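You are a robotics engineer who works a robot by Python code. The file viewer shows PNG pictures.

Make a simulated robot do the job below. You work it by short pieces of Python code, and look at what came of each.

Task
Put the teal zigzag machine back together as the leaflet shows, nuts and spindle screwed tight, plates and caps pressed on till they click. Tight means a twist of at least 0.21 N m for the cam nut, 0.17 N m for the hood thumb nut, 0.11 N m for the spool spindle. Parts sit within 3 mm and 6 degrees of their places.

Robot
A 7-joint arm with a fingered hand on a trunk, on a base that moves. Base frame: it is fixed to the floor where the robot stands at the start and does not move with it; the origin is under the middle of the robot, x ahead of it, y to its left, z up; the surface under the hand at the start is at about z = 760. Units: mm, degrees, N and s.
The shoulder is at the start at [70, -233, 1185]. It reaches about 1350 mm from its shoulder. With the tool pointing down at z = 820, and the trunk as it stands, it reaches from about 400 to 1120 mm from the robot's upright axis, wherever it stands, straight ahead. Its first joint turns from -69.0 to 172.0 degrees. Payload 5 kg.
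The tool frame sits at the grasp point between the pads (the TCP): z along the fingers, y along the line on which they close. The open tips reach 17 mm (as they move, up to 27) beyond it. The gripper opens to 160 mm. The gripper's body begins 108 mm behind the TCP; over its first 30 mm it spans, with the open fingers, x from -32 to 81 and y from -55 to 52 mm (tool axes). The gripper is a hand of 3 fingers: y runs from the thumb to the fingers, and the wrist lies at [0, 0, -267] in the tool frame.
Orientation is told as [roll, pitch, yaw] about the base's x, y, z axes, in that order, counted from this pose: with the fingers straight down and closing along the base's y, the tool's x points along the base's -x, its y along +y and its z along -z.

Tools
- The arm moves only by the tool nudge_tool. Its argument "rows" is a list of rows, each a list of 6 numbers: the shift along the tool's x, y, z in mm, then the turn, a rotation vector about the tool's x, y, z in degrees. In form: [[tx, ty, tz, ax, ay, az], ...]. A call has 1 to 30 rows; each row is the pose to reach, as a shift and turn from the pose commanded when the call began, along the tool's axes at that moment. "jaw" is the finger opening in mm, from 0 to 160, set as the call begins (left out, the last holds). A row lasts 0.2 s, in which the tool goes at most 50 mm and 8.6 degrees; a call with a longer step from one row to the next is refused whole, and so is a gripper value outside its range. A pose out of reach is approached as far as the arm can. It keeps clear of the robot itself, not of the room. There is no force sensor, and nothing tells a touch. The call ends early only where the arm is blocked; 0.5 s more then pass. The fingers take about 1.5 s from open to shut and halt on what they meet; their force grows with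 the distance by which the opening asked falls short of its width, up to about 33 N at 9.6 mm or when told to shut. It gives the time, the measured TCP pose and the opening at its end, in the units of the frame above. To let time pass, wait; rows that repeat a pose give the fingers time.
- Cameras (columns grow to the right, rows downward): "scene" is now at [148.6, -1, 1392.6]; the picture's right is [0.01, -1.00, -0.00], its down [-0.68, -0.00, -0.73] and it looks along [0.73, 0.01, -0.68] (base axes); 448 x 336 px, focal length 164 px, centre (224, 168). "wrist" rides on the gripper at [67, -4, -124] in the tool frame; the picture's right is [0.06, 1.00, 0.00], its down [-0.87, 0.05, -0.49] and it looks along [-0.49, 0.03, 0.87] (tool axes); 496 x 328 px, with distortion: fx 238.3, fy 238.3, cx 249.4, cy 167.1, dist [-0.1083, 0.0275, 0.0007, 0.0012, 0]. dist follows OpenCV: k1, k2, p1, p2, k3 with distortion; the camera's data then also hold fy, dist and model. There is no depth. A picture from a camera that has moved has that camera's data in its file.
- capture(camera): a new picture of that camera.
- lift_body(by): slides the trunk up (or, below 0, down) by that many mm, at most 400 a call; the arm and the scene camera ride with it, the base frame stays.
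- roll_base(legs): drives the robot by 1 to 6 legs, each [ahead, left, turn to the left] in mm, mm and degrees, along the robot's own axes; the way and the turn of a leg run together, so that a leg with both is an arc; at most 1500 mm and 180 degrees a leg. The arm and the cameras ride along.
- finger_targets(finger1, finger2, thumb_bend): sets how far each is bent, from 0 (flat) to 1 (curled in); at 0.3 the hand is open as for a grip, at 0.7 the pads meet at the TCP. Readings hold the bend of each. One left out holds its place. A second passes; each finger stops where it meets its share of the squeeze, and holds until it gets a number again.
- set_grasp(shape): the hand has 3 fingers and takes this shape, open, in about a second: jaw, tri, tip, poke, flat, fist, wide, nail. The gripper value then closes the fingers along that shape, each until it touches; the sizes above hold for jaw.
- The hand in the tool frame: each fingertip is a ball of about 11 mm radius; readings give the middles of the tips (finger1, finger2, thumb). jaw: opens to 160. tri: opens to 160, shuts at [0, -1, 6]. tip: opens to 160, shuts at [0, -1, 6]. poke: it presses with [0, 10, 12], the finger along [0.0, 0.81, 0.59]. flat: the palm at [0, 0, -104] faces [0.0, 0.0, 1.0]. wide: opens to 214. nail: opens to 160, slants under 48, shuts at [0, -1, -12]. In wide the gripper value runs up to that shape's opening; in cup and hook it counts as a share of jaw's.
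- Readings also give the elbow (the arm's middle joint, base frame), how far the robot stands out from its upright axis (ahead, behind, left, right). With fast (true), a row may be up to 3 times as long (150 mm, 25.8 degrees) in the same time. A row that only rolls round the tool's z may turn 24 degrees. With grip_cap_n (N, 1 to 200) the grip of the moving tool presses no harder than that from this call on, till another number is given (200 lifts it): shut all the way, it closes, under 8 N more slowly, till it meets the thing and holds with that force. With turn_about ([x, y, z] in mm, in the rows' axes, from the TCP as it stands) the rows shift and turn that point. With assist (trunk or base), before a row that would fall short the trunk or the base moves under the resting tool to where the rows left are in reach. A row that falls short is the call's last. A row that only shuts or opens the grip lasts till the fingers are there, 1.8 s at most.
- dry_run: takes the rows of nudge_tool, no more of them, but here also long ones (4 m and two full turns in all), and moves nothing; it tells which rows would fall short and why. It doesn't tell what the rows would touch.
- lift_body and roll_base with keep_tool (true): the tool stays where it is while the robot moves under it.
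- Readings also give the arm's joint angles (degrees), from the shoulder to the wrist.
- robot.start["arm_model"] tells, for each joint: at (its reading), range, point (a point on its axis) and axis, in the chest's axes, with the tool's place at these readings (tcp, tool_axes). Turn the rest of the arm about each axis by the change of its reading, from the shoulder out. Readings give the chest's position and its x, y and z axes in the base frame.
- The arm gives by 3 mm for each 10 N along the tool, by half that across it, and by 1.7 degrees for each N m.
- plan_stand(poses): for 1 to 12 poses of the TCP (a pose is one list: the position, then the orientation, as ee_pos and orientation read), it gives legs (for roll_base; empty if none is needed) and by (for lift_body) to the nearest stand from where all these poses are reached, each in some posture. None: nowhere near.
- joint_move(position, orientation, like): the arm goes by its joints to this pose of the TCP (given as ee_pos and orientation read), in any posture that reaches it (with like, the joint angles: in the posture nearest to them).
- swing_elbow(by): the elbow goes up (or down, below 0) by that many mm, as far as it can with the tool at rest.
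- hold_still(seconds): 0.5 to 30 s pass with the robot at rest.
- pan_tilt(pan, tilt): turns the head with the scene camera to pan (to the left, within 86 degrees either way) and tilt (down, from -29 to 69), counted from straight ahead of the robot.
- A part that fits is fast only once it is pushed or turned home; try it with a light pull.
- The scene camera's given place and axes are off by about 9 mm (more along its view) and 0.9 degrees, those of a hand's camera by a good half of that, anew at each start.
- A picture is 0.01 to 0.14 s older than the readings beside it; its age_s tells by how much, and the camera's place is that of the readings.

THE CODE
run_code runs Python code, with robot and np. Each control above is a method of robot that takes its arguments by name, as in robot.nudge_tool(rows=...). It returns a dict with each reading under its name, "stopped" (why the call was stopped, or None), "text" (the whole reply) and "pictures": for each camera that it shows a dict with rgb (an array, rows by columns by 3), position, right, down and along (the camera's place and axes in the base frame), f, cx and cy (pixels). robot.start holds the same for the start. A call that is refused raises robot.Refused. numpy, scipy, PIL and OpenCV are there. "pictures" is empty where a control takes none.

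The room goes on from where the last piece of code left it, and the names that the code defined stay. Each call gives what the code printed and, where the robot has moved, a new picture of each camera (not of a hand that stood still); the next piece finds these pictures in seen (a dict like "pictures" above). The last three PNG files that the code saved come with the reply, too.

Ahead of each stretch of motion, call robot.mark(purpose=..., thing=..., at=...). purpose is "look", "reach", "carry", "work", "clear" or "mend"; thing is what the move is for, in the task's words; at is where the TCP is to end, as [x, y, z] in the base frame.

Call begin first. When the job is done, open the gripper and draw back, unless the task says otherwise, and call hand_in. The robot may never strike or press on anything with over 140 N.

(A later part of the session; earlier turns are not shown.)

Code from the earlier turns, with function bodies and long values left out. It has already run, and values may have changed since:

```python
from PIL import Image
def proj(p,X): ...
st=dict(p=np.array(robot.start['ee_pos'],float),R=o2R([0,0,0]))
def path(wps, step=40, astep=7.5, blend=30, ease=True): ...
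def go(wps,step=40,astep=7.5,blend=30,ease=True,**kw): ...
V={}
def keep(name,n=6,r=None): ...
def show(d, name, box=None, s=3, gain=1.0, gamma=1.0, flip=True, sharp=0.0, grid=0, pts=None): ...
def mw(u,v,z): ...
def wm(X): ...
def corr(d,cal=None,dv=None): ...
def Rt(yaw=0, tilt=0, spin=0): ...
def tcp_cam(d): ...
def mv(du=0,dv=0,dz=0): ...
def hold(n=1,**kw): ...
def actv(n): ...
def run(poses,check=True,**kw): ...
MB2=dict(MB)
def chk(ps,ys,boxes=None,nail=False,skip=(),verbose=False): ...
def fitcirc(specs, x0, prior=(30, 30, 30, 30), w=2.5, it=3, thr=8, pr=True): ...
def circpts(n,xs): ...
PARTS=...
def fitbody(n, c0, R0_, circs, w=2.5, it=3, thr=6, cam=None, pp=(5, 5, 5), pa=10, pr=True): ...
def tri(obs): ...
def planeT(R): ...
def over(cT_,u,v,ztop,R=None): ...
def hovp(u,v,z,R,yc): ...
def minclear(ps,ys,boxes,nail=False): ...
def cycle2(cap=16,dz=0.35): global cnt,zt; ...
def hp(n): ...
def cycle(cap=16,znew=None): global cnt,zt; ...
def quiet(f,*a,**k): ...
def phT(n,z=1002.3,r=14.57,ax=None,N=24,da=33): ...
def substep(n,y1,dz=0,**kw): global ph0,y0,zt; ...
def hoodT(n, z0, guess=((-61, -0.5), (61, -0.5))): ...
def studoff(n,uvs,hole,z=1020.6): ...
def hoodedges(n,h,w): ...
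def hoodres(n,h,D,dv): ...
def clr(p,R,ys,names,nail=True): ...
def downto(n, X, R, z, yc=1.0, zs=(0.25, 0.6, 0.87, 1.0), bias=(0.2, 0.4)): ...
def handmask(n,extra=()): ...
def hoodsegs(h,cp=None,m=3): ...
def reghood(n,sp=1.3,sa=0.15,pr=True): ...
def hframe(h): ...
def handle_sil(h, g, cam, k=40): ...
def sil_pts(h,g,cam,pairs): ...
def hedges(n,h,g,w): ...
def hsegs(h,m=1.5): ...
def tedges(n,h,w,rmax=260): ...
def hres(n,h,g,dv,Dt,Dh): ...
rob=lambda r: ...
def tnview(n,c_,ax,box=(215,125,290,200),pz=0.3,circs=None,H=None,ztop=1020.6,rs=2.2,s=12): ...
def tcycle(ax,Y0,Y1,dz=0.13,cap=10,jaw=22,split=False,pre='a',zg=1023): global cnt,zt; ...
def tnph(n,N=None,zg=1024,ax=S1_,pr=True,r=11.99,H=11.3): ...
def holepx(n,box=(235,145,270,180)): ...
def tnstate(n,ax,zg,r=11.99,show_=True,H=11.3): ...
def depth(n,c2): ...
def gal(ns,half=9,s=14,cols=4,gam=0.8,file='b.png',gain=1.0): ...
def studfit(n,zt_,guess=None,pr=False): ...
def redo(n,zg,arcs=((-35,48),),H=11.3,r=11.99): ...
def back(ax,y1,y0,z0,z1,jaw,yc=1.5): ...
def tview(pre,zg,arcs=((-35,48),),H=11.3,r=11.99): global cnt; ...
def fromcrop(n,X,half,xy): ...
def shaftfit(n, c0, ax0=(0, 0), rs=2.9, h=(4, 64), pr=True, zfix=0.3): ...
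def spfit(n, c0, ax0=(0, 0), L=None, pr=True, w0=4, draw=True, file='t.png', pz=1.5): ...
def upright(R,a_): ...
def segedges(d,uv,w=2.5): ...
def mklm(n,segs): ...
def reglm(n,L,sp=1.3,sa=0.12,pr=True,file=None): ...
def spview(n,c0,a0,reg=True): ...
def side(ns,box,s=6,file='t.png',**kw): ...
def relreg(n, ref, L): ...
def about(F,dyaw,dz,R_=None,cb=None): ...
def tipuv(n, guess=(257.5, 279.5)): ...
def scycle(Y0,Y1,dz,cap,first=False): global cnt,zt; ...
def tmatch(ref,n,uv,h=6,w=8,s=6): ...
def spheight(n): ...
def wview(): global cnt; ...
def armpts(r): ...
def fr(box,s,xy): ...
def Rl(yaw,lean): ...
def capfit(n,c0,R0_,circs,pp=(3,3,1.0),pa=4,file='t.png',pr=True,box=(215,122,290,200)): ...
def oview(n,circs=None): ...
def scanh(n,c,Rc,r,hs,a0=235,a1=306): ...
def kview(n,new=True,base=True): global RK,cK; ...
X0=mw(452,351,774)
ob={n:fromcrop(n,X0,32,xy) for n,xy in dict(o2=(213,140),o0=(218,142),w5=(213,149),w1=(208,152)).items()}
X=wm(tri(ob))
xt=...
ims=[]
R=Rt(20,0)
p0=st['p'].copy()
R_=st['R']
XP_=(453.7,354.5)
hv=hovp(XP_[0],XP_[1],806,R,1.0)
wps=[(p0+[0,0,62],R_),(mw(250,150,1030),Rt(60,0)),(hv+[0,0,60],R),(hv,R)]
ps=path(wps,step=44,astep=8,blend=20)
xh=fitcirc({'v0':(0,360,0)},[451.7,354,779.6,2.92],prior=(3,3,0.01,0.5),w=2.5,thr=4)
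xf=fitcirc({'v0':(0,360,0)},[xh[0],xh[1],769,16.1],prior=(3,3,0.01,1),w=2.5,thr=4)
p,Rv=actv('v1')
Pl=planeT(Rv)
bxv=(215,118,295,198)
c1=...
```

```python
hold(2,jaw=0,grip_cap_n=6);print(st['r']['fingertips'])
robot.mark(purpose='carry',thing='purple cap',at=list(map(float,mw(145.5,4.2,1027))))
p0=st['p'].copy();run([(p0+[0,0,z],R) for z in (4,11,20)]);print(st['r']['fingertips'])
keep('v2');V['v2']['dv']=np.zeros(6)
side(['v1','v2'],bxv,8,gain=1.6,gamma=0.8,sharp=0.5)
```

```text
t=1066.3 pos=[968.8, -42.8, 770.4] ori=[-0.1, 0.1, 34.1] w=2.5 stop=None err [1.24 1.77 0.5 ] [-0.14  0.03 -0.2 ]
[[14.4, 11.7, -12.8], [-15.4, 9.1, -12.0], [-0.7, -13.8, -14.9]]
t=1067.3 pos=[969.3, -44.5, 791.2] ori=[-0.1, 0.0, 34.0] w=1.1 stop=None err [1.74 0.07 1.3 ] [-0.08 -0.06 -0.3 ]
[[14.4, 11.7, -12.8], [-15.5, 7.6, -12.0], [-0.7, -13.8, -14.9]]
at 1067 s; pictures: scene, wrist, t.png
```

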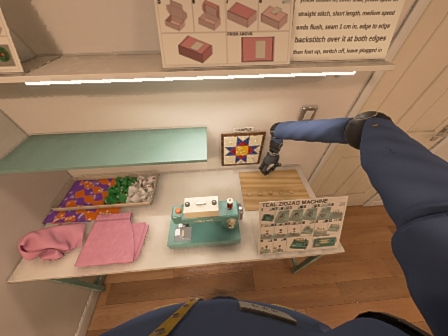

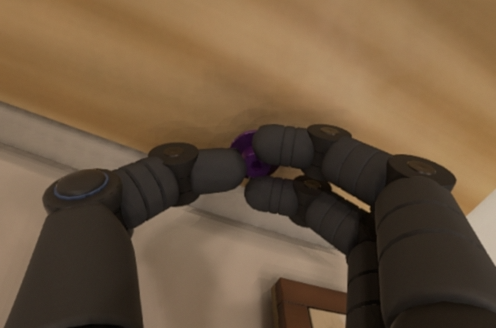

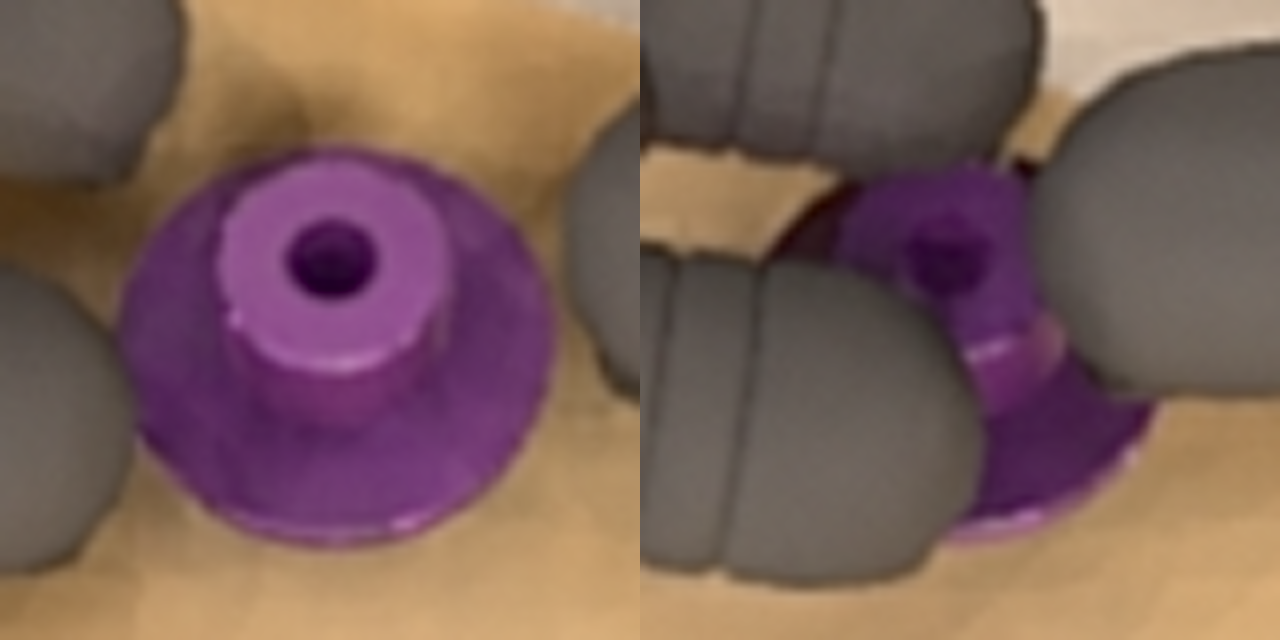

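```python
vc=[(3.0,0,-70,150,0),(15.96,-11.6,272,325,0),(15.96,-10.4,125,150,0),(7.9,-0.3,275,300,0)]
c1b,Rc=capfit('v1',c1,Pl,vc,pp=(3,3,0.3),pa=3,box=bxv);print(Rc[:,2].round(3).tolist())
def vfit(n,c0,R0_,pz=0.7,pr=True,circs=None):
    c2,Rc,pts=fitbody(n,c0,R0_,circs or vc,pp=(3,3,pz),pa=3,w=2.0,pr=pr,thr=2.5)
    show(V[n],'t.png',(225,125,285,185),14,gain=2.0,gamma=0.75,sharp=0.5,pts=pts[::2]);print(Rc[:,2].round(3).tolist());return c2,Rc
cV,RV=vfit('v2',c1+[-0.3,1.4,0.3],Pl)
```

```text
v1 d [ 0.07 -0.52  1.27  0.29 -1.37] n [22, 14, 7, 3] res [-0.12, -0.04, 0.05, -0.42] c [  1.42   2.39 -10.99] axis [ 0.01  0.02 -1.  ]
[0.006, 0.024, -1.0]
v2 d [-0.37  0.04  0.15 -1.75 -2.04] n [19, 9, 7, 1] res [-0.11, 0.24, 0.08, -0.3] c [ 0.56  4.23 -9.57] axis [-0.03  0.04 -1.  ]
[-0.03, 0.036, -0.999]
at 1067 s; pictures: t.png
```

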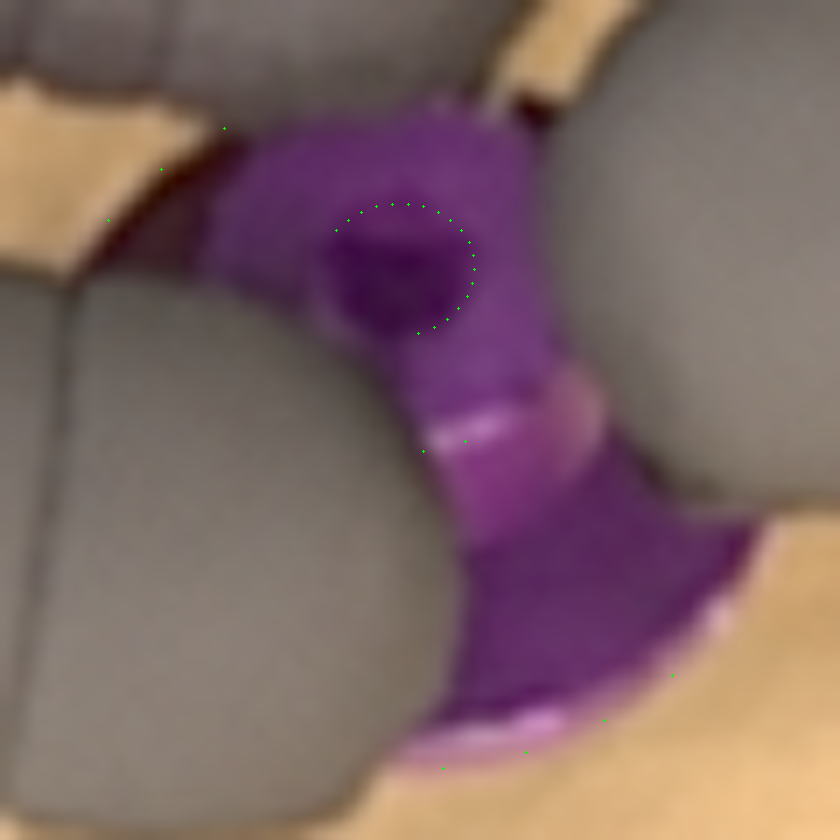

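```python
V['k6']['dv']=np.r_[0.5*(V['k6']['meas'][0]-tcp_cam(V['k6'])[0]),0,0,0]
show(V['k6'],'a.png',(140,0,360,328),4,sharp=0.4,flip=False,grid=20)
for n in ('k5','k6'):
    V[n]['dv']=np.r_[0.5*(V[n]['meas'][0]-tcp_cam(V[n])[0]),0,0,0]
xs_=fitcirc({'k6':(0,360,0)},[146,4.2,1023.5,14.1],prior=(3,3,0.01,1),w=3,thr=5)
xt_=fitcirc({'k6':(90,270,0)},[146,4.2,1036,2.9],prior=(3,3,0.01,0.1),w=2.5,thr=5)
xb_=fitcirc({'k6':(-60,60,0)},[xs_[0],xs_[1],968.3,14.1],prior=(3,3,0.01,0.1),w=2.5,thr=5)
show(V['k6'],'b.png',(215,85,280,165),12,sharp=0.4,pts=circpts('k6',[tuple(xs_),tuple(xt_),tuple(xb_),(xt_[0],xt_[1],1023.5,2.9),(xt_[0],xt_[1],1037,1.8)])[::2])
```

```text
circle [ 147.27    2.93 1023.5    14.52] D=29.0 n [72] rms px 0.25
circle [ 146.76    3.31 1036.      2.89] D=5.8 n [36] rms px 0.50
circle [145.42   2.8  968.3   14.06] D=28.1 n [24] rms px 0.19
at 1067 s; pictures: a.png, b.png
```

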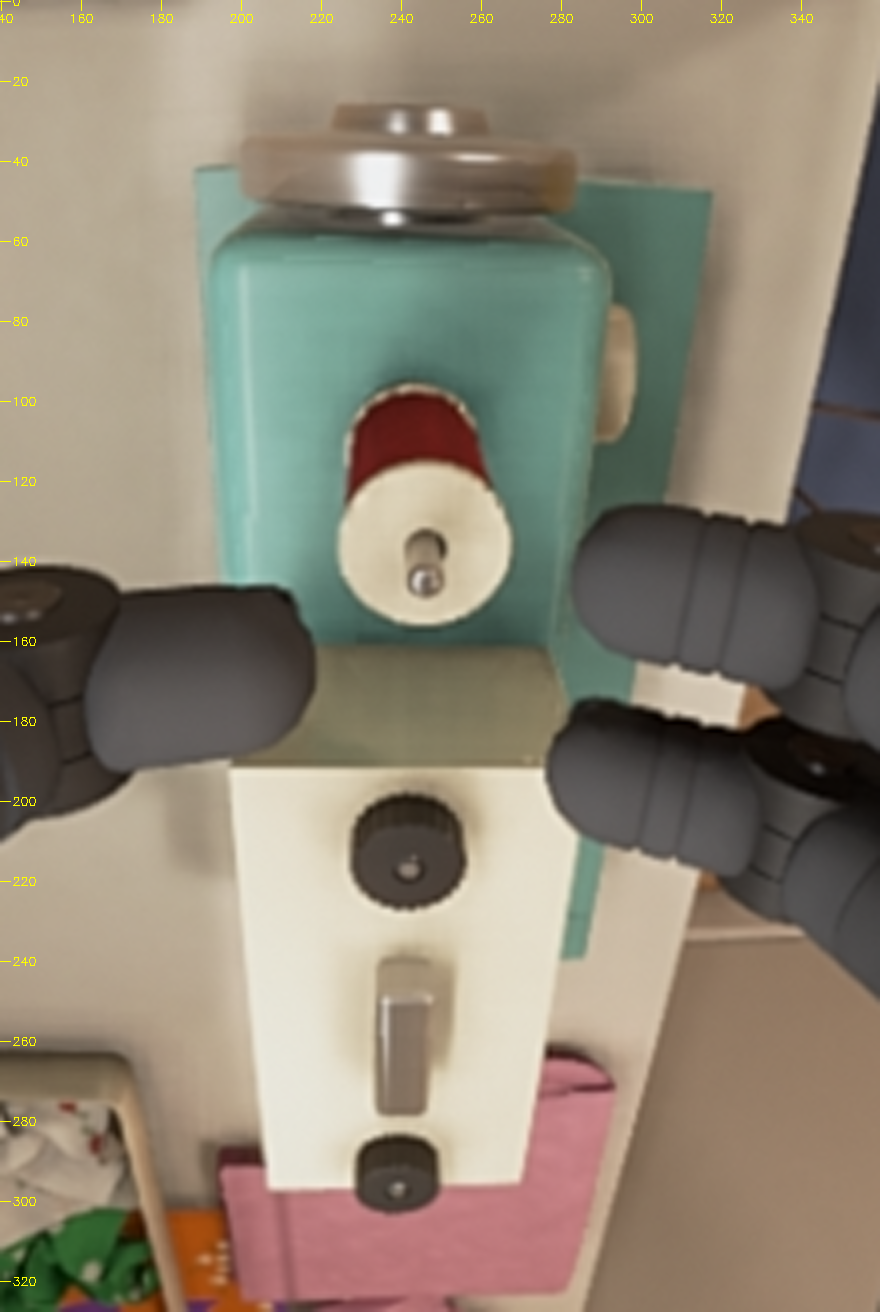

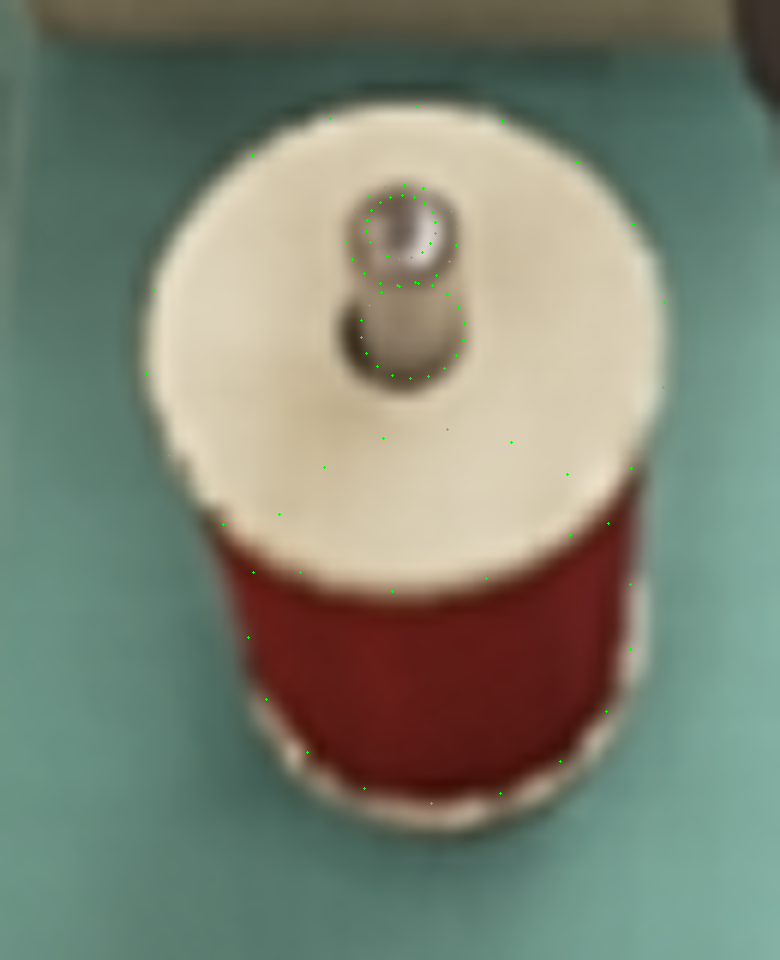

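```python
PARTS.pop('purple')
LP=mklm('k6',dict(hB=((198.3,205),(206,280),1009.4),hF=((283,220),(271.5,290),1009.4),hL1=((209,297.3),(226,297),1009.4),hL2=((252,296.3),(268,296),1009.4),hR=((202,191.5),(226,191.5),1009.4),bedR=((287,45),(314,47),821.9),bedF=((316.5,55),(307,120),821.9),bedB=((188.6,46),(192,100),821.9),nutF=((239,226.7),(245,226.7),1020.7),hand=((236,278.3),(245,278.3),1023.2),spT=((240,115.2),(249,115.2),1021),spB=((239,97.8),(246,97.8),971),wheel=((255,52.3),(275,52.8),955)))
PT_=np.array([146.76,3.31]);HV=12.0
R2=upright(Rt(90,0),np.array([-0.02,0.025,-1.])/np.linalg.norm([-0.02,0.025,-1.]));cbV=cV-HV*RV[:,2];print(cbV)
hv,_=over(cbV,145.6,2.0,1037+3.5,R2)
p0=st['p'].copy()
wps=[(p0+[0,0,50],R),(mw(290,150,1035),Rt(65,0)),(hv+mv(16,12,16),R2),(hv+[0,0,9],R2),(hv,R2)]
ps=path(wps,step=38,blend=25);chk(ps,(10,10,-14),nail=True,skip=('shaft',))
print([wm(p+R_@cbV).round(0).tolist() for p,R_ in ps[-5:]])
run(ps)
def vview(n,circs=None):
    global cV,RV
    keep(n);V[n]['dv']=np.zeros(6);pts=reglm(n,LP)
    cV,RV=vfit(n,cV,RV,pz=0.4,pr=False,circs=circs);p,Rv=actv(n);hb=wm(p+Rv@(cV-HV*RV[:,2]))
    print('c',cV.round(2),'foot',hb.round(2),'top',wm(p+Rv@cV).round(2),'shaft',PT_,'tcp',wm(p).round(1),'raw',wm(tcp_cam(V[n])[0]).round(1),'meas',wm(V[n]['meas'][0]).round(1),'cmd',wm(st['p']).round(1),st['r']['fingertips'])
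    show(V[n],'a.png',(150,10,350,328),3,sharp=0.4,flip=False,pts=pts);return hb
hb=vview('v3')
```

```text
hB [  76.8   40.5 1009.4] [ -30.3   39.7 1009.4] rms 0.11 [21. 25. 28.]
hF [  59.8  -35.5 1009.4] [ -51.8  -35.9 1009.4] rms 0.13 [-35. -41. -38.]
hL1 [ -64.7   36.8 1009.4] [ -63.7   16.5 1009.4] rms 0.09 [34. 54. 49.]
hL2 [ -63.1  -14.6 1009.4] [ -63.2  -34.  1009.4] rms 0.18 [27. 45. 39.]
hR [  91.3   36.  1009.4] [  91.6   16.2 1009.4] rms 0.00 [-67. -67. -68.]
bedR [197.6 -59.8 821.9] [197.6 -97.5 821.9] rms 0.14 [22. 11. 10.]
bedF [ 187.9 -103.1  821.9] [  92.9 -104.   821.9] rms 0.26 [14.  3.  3.]
bedB [190.7  72.9 821.9] [118.   69.  821.9] rms 1.24 [-16.  -5.  -3.]
nutF [  62.2    4.7 1020.7] [  62.9   -0.4 1020.7] rms 0.19 [-72. -73. -69.]
hand [  -7.4    5.9 1023.2] [  -7.    -3.2 1023.2] rms 0.25 [-47. -49. -46.]
spT [ 160.5    7.1 1021. ] [ 161.     1.3 1021. ] rms 0.13 [-47. -61. -55.]
spB [159.6   6.7 971. ] [160.    0.9 971. ] rms 0.12 [45. 58. 53.]
wheel [195.3  -5.8 955. ] [194.9 -22.7 955. ] rms 0.39 [ -7.  -9. -10.]
[0.91 3.8  2.42]
17 rows [(19.3, 'spool', 'th0', 16), (30.6, 'frame', 'wrist', 0), (37.1, 'wall', 'palm', 0), (44.5, 'board', 'th0', 0), (47.1, 'nutR', 'f20', 16), (50.5, 'table', 'th0', 0), (51.0, 'hood', 'f20', 16)]
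[[230.0, 85.0, 1044.0], [205.0, 59.0, 1048.0], [180.0, 33.0, 1053.0], [154.0, 8.0, 1053.0], [146.0, 2.0, 1040.0]]
t=1071.2 pos=[553.6, 170.4, 1043.8] ori=[1.4, -0.9, 103.7] w=0.8 stop=None err [-0.27  0.88  0.96] [-0.23 -0.09 -0.59]
v3 dv [ 0.03 -0.1  -0.   -0.12 -0.   -0.09] [('hB', 36, -0.16), ('hF', 35, 0.11), ('hL1', 8, -0.32), ('hL2', 8, 0.08), ('hR', 12, 0.34), ('bedR', 13, -0.04), ('bedF', 30, -0.11), ('bedB', 26, 0.04), ('nutF', 5, -0.18), ('hand', 5, 0.24), ('spT', 4, -0.63), ('spB', 0, None), ('wheel', 4, 0.41)]
[-0.061, 0.035, -0.998]
c [  0.5    4.3  -10.16] foot [ 146.19    2.   1042.46] top [ 145.63    1.89 1054.45] shaft [146.76   3.31] tcp [ 145.     5.9 1044.2] raw [ 144.7    5.9 1044.3] meas [ 143.8    5.8 1043.8] cmd [ 144.7    5.9 1042.8] [[15.0, 9.5, -12.0], [-15.5, 7.6, -12.0], [-0.7, -13.8, -14.9]]
at 1071 s; pictures: scene, wrist, t.png, a.png
```

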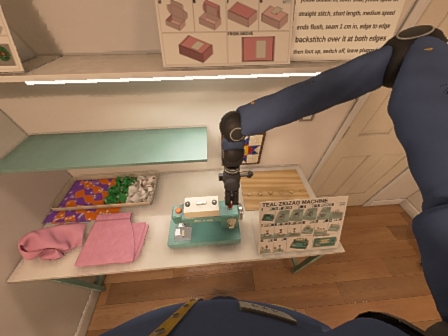

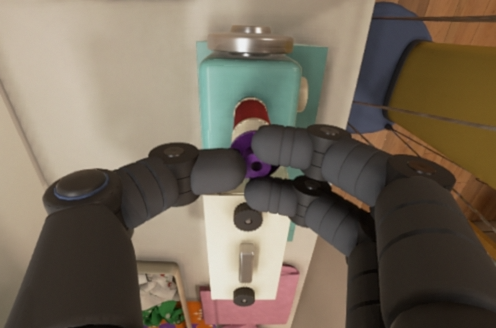

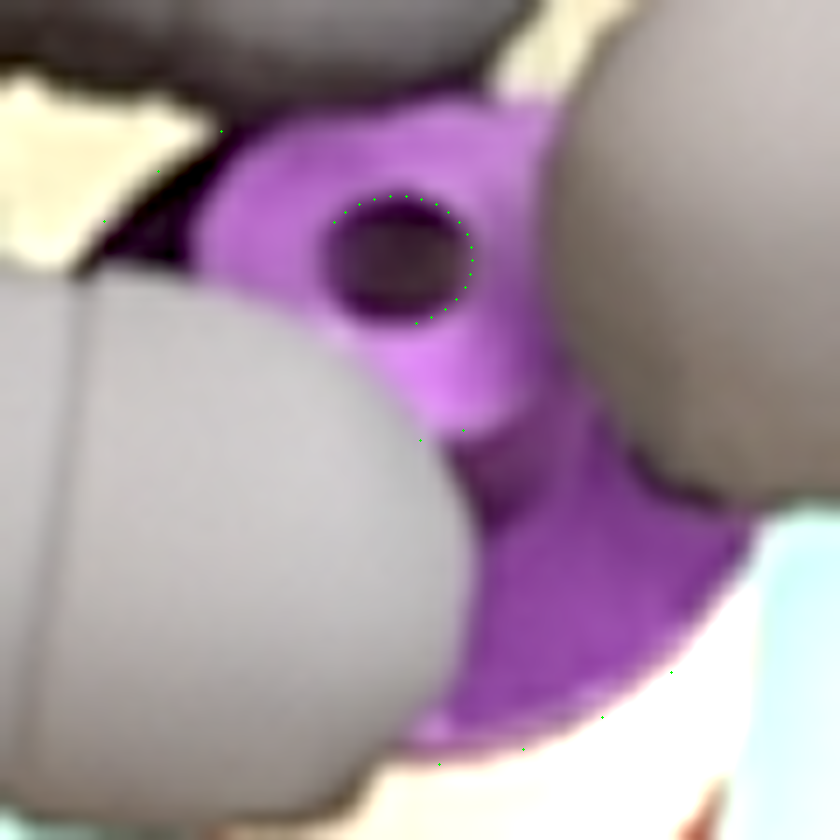

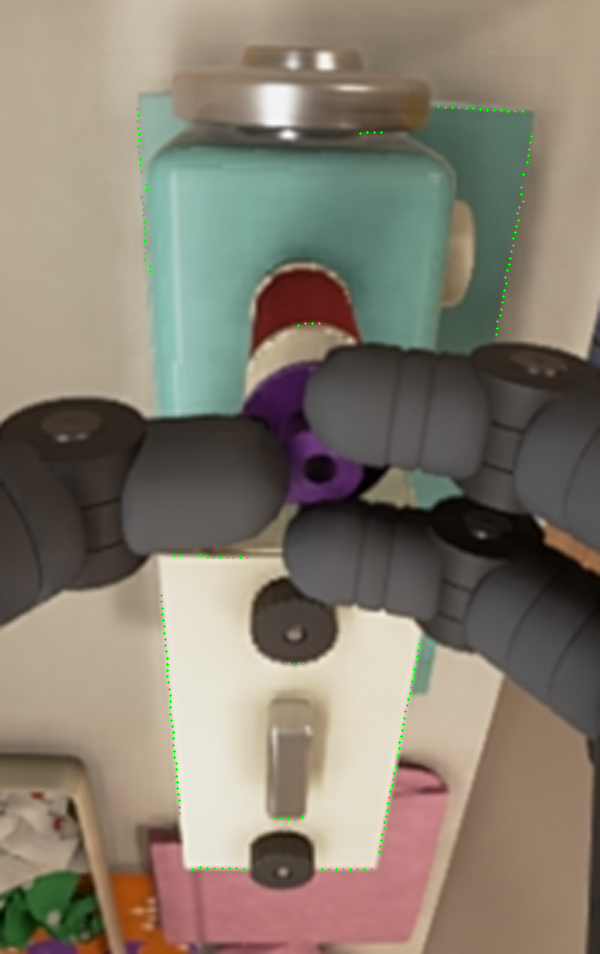

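```python
def sprim(n): return fitcirc({n:(-20,75,0)},[147.0,3.0,1021,14.1],prior=(3,3,0.01,0.01),w=2,thr=8)
sprim('k6');sprim('v3')
run([(st['p']+mv(0.4,0.9,-3.0),R2)])
hb=vview('v4');sprim('v4')
```

```text
circle [ 147.03    2.91 1021.     14.1 ] D=28.2 n [19] rms px 0.16
circle [ 147.29    2.5  1021.     14.1 ] D=28.2 n [19] rms px 0.19
t=1071.8 pos=[555.8, 170.4, 1040.3] ori=[1.5, -1.0, 103.8] w=0.8 stop=None err [0.96 1.04 0.46] [-0.16  0.03 -0.48]
v4 dv [-0.2   0.52  0.83 -0.08  0.07 -0.13] [('hB', 36, -0.11), ('hF', 35, 0.04), ('hL1', 8, -0.2), ('hL2', 8, 0.07), ('hR', 12, 0.2), ('bedR', 13, -0.02), ('bedF', 31, -0.12), ('bedB', 22, 0.11), ('nutF', 5, -0.29), ('hand', 5, 0.33), ('spT', 4, -0.67), ('spB', 0, None), ('wheel', 3, 0.31)]
[-0.059, 0.04, -0.997]
c [  0.7    4.31 -10.48] foot [ 146.81    3.88 1039.73] top [ 146.29    3.72 1051.72] shaft [146.76   3.31] tcp [ 145.5    7.8 1041.1] raw [ 145.9    7.9 1040.4] meas [ 144.4    7.9 1040.3] cmd [ 145.1    6.8 1039.8] [[15.0, 9.5, -12.0], [-15.5, 7.6, -12.0], [-0.7, -13.8, -14.9]]
circle [ 147.51    2.34 1021.     14.1 ] D=28.2 n [19] rms px 0.21
at 1072 s; pictures: scene, wrist, t.png, a.png
```

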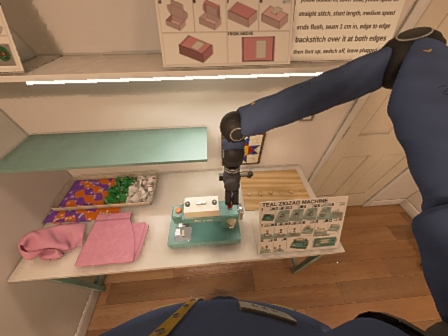

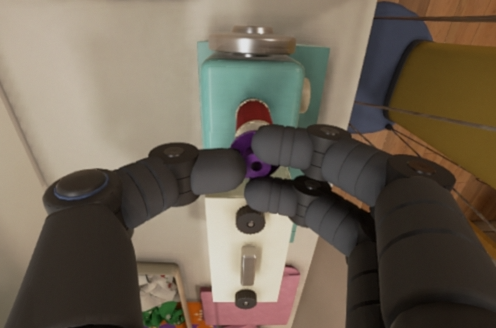

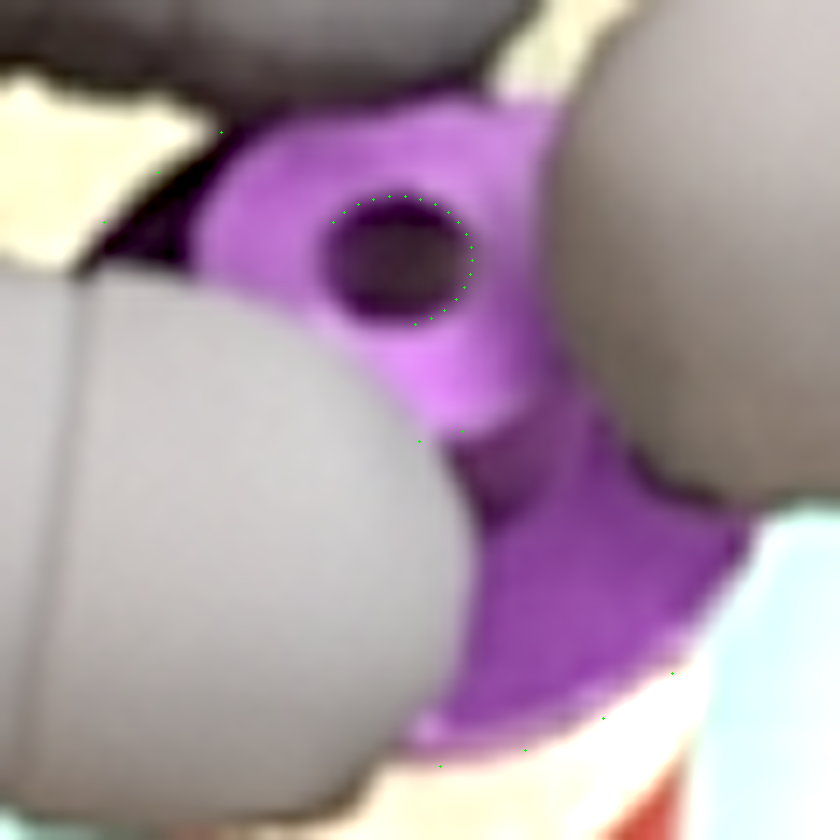

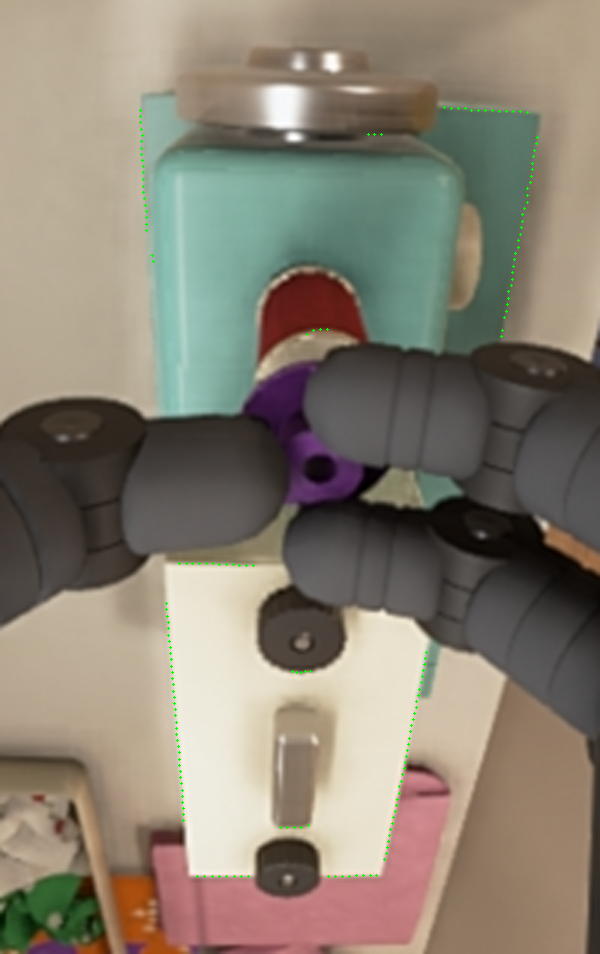

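```python
p0=st['p'].copy()
run([(p0+mv(0.4,-0.8,-0.8),R2),(p0+mv(0.4,-0.8,-3.5),R2),(p0+mv(0.4,-0.7,-6.5),R2)])
hb=vview('v5')
```

```text
t=1072.9 pos=[555.3, 170.6, 1034.6] ori=[1.6, -1.0, 103.9] w=0.8 stop=None err [1.04 1.8  1.26] [-0.18  0.13 -0.38]
v5 dv [-1.74 -0.53  0.22 -0.15  0.02 -0.02] [('hB', 34, -0.11), ('hF', 33, 0.12), ('hL1', 8, -0.01), ('hL2', 8, -0.14), ('hR', 12, 0.47), ('bedR', 13, 0.05), ('bedF', 29, -0.17), ('bedB', 26, 0.12), ('nutF', 5, -0.18), ('hand', 5, 0.08), ('spT', 4, -0.46), ('spB', 0, None), ('wheel', 7, 0.2)]
[-0.074, 0.008, -0.997]
c [  0.63   4.25 -10.48] foot [ 147.33    3.02 1033.2 ] top [ 146.62    3.26 1045.18] shaft [146.76   3.31] tcp [ 145.9    7.2 1034.6] raw [ 145.5    9.1 1034.5] meas [ 144.     7.5 1034.6] cmd [ 145.5    6.1 1033.3] [[15.0, 9.5, -12.0], [-15.5, 7.6, -12.0], [-0.7, -13.8, -14.9]]
at 1073 s; pictures: scene, wrist, t.png, a.png
```

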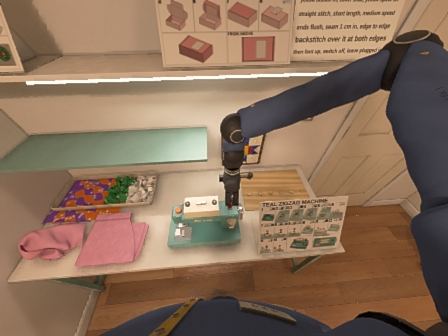

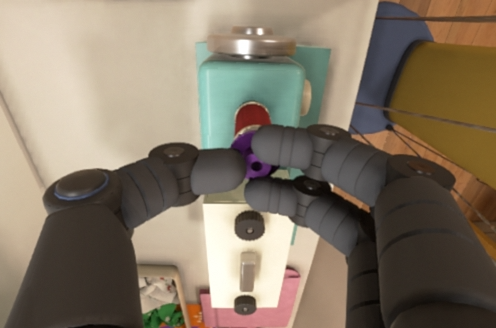

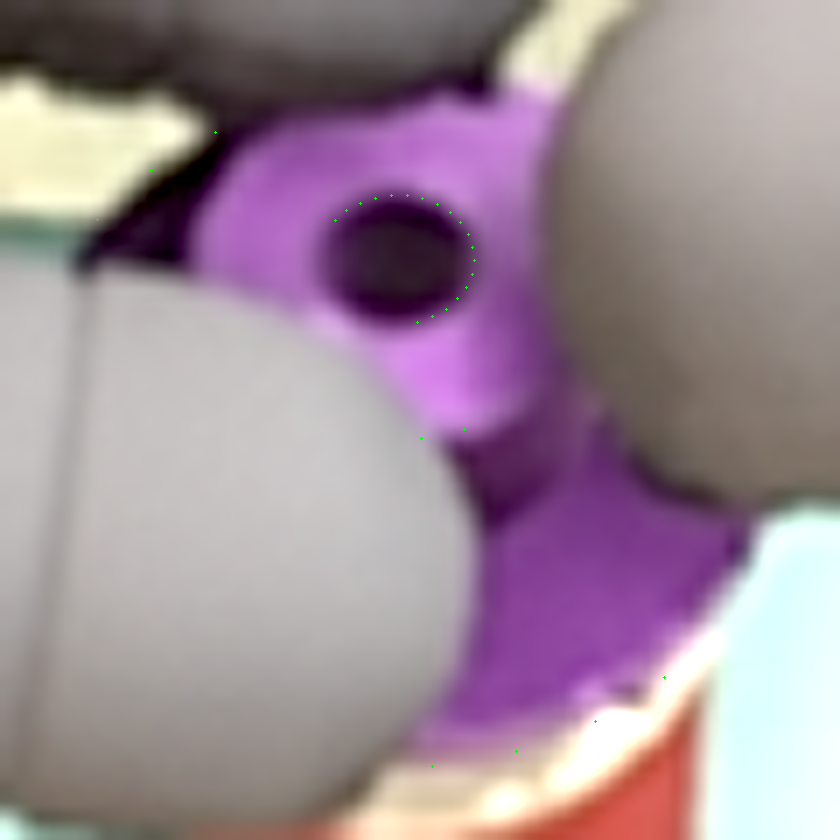

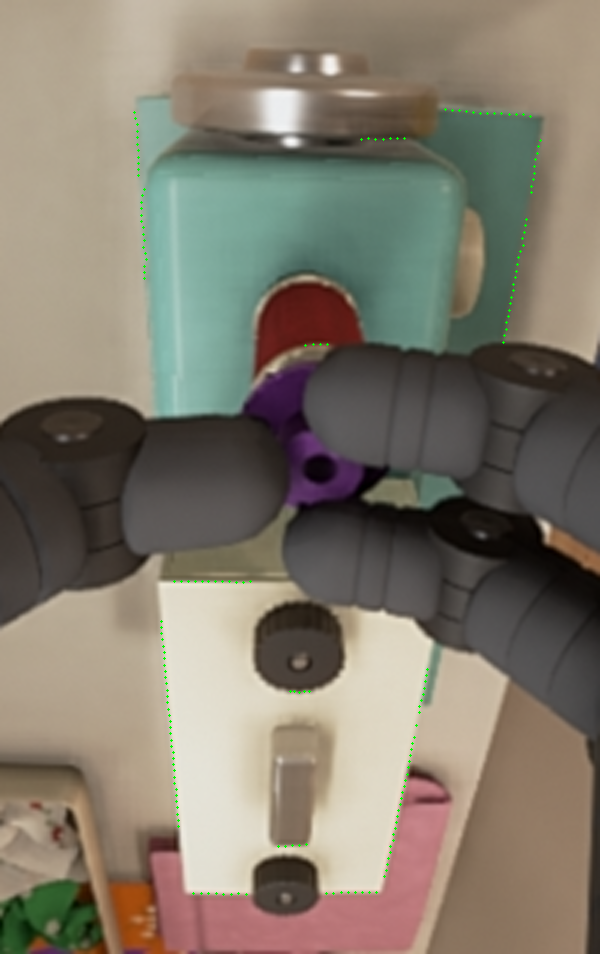

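```python
p0=st['p'].copy()
robot.mark(purpose='work',thing='purple cap',at=list(map(float,np.r_[p0[:2],1025.3])))
run([(np.r_[(p0+mv(0,0.1,0))[:2],z],R2) for z in (1030.5,1027,1024.5,1022.5)],jaw=0,grip_cap_n=10)
hb=vview('v6',circs=vc[:3])
```

```text
t=1073.9 pos=[555.9, 170.6, 1025.7] ori=[1.5, -1.0, 103.8] w=0.1 stop=None err [1.54 1.78 3.2 ] [-0.16  0.03 -0.48]
v6 dv [-0.94 -0.65  1.3  -0.1   0.01 -0.02] [('hB', 33, -0.06), ('hF', 34, 0.06), ('hL1', 8, -0.14), ('hL2', 8, 0.05), ('hR', 12, 0.04), ('bedR', 13, -0.0), ('bedF', 31, 0.08), ('bedB', 24, -0.06), ('nutF', 5, -0.15), ('hand', 5, 0.26), ('spT', 0, None), ('spB', 0, None), ('wheel', 7, -0.05)]
[-0.04, 0.043, -0.998]
c [  1.51   5.13 -10.72] foot [ 147.86    2.62 1025.39] top [ 147.57    2.41 1037.39] shaft [146.76   3.31] tcp [ 145.9    7.3 1026.6] raw [ 145.3    8.4 1025.4] meas [ 144.2    8.1 1025.7] cmd [ 145.5    6.2 1022.5] [[14.4, 9.4, -12.3], [-14.5, 5.1, -14.4], [0.2, -12.8, -14.0]]
at 1074 s; pictures: scene, wrist, t.png, a.png
```

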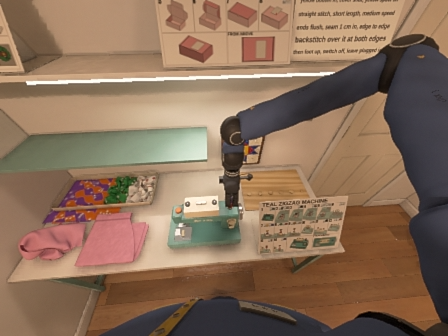

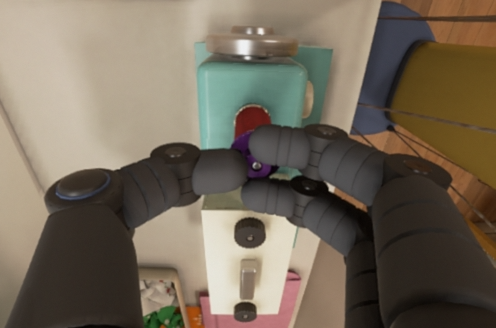

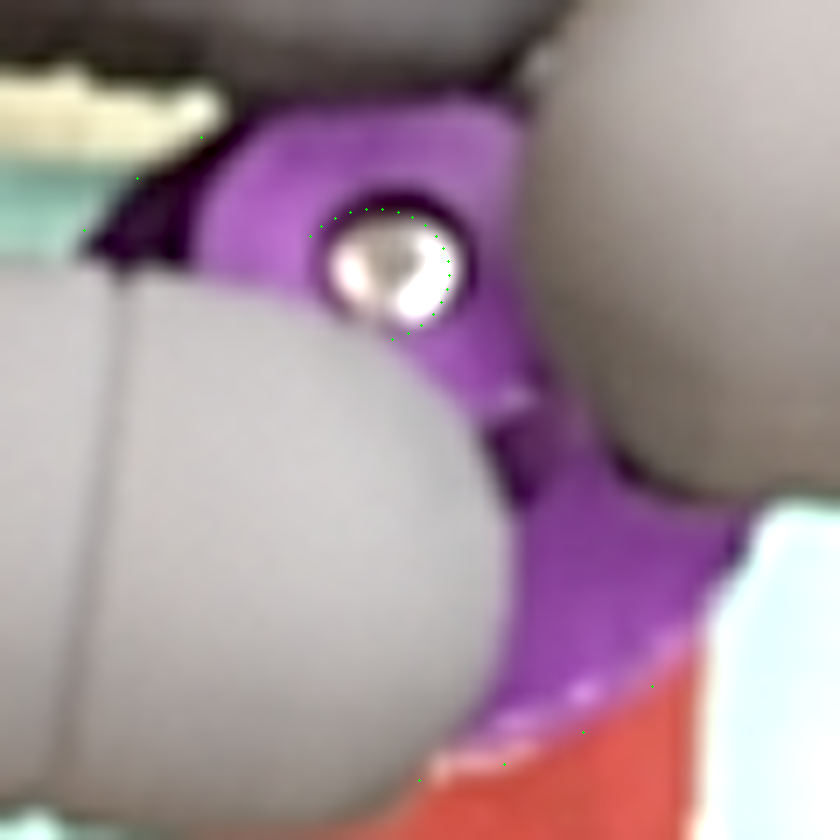

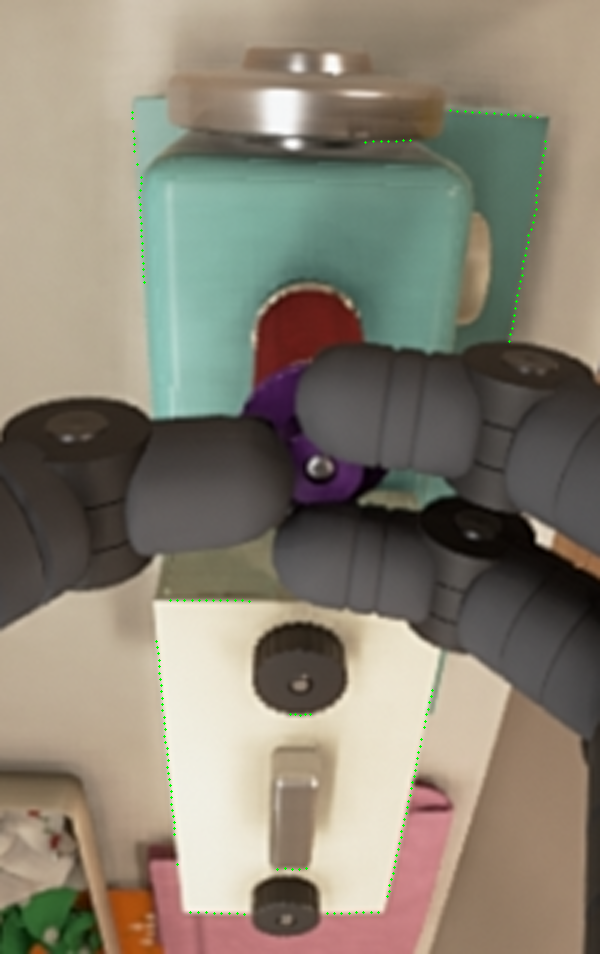

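```python
p0=st['p'].copy()
run([(p0+mv(0,0.2,-2.2),R2),(p0+mv(0,0.4,-4.4),R2)])
hb=vview('v7',circs=vc[1:3]);side(['v5','v6','v7'],(232,128,280,182),10,gain=1.6,gamma=0.8,sharp=0.5,file='b.png')
```

```text
t=1074.5 pos=[555.1, 169.5, 1025.2] ori=[1.4, -1.0, 104.0] w=0.7 stop=None err [0.36 0.58 7.1 ] [-0.13 -0.07 -0.29]
v7 dv [-0.23 -0.09  0.4  -0.07  0.01 -0.02] [('hB', 34, -0.05), ('hF', 34, 0.07), ('hL1', 8, 0.01), ('hL2', 8, -0.05), ('hR', 12, 0.13), ('bedR', 13, 0.0), ('bedF', 30, 0.03), ('bedB', 22, -0.02), ('nutF', 5, -0.25), ('hand', 5, 0.25), ('spT', 0, None), ('spB', 0, None), ('wheel', 6, -0.0)]
[0.017, 0.072, -0.997]
c [  1.44   5.82 -10.73] foot [ 147.07    2.48 1024.03] top [ 147.48    1.9  1036.01] shaft [146.76   3.31] tcp [ 145.9    7.5 1025.2] raw [ 145.7    7.7 1024.8] meas [ 145.1    7.  1025.2] cmd [ 145.5    6.6 1018.1] [[14.4, 9.4, -12.3], [-14.5, 5.1, -14.4], [0.2, -12.8, -14.0]]
at 1075 s; pictures: scene, wrist, t.png, a.png, b.png
```

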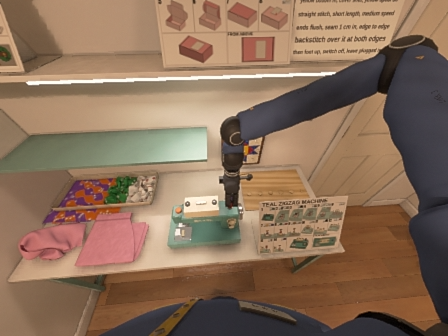

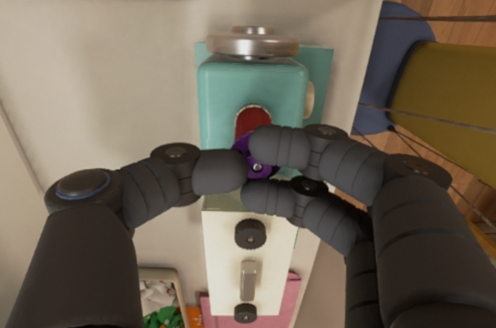

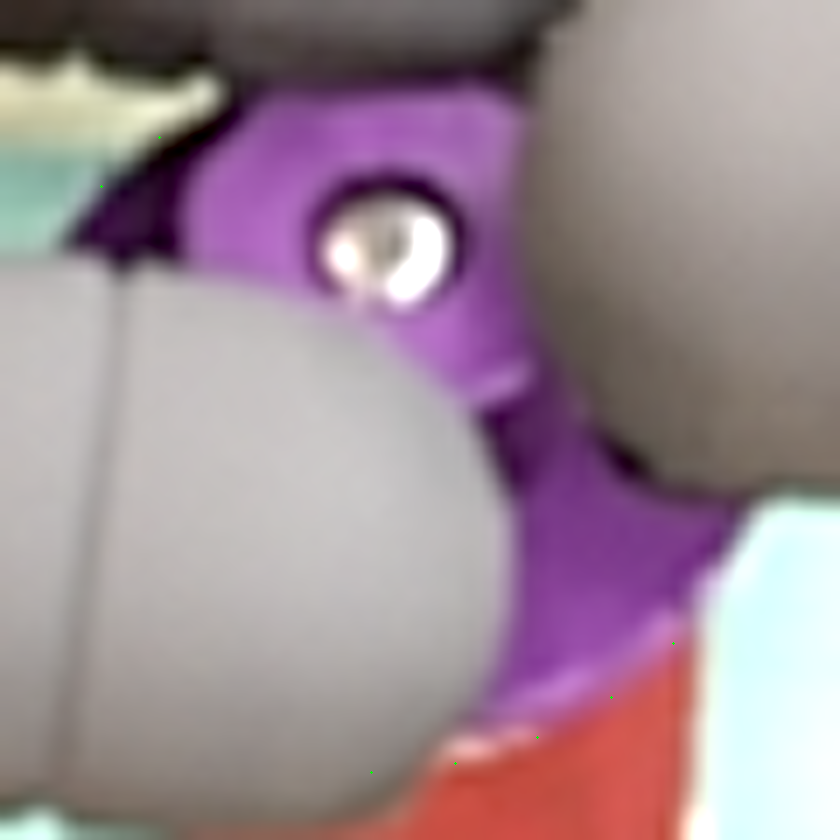

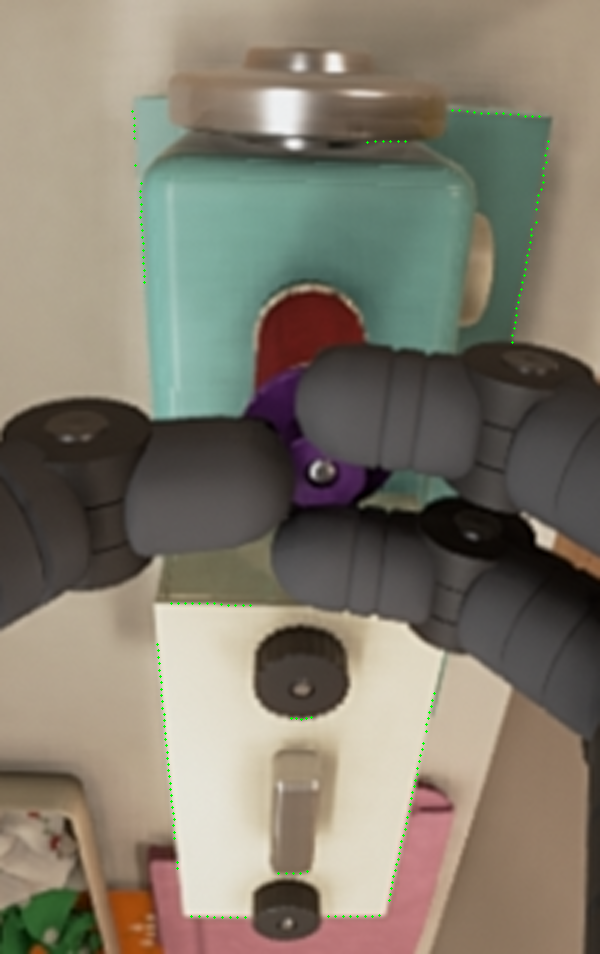

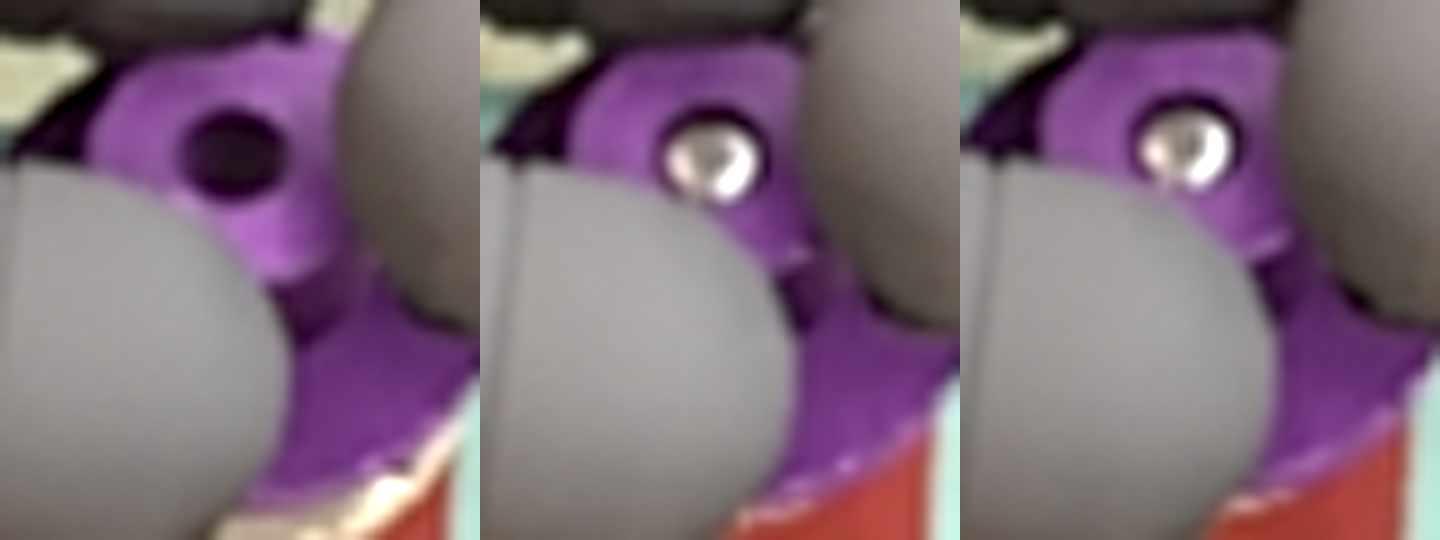

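```python
p0=st['p'].copy();zn=1026.3
run([(np.r_[(p0+mv(0.1,0.3,0))[:2],1022.5],R2),(np.r_[(p0+mv(0.2,0.6,0))[:2],zn],R2)])
p0=st['p'].copy()
run([(p0,R2),(p0+[0,0,1.5],R2),(p0+[0,0,3.0],R2),(p0+[0,0,4.4],R2)],jaw=0,grip_cap_n=4)
hb=vview('v8',circs=vc[1:3]);side(['v6','v7','v8'],(232,122,280,182),10,gain=1.6,gamma=0.8,sharp=0.5,file='b.png')
```

```text
t=1075.2 pos=[555.5, 170.0, 1027.4] ori=[1.5, -1.1, 103.9] w=0.1 stop=None err [0.12 1.12 1.1 ] [-0.06  0.05 -0.38]
t=1076.5 pos=[555.8, 168.9, 1031.6] ori=[1.5, -1.1, 103.8] w=0.1 stop=None err [0.42 0.02 0.9 ] [-0.06  0.05 -0.48]
v8 dv [-1.01 -1.28 -0.38 -0.09  0.12  0.01] [('hB', 33, -0.14), ('hF', 32, 0.12), ('hL1', 8, -0.09), ('hL2', 8, 0.03), ('hR', 12, 0.25), ('bedR', 13, 0.11), ('bedF', 30, -0.14), ('bedB', 26, 0.12), ('nutF', 5, -0.35), ('hand', 5, 0.19), ('spT', 0, None), ('spB', 0, None), ('wheel', 8, -0.32)]
[-0.041, 0.007, -0.999]
c [  3.02   7.53 -10.56] foot [ 150.09    1.   1030.56] top [ 149.81    1.25 1042.56] shaft [146.76   3.31] tcp [ 146.7    8.5 1031.9] raw [ 145.6   10.1 1032.3] meas [ 145.8    7.6 1031.6] cmd [ 145.7    7.2 1030.7] [[15.7, 7.8, -13.5], [-15.4, 6.3, -11.2], [0.0, -10.9, -13.9]]
at 1076 s; pictures: scene, wrist, t.png, a.png, b.png
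```

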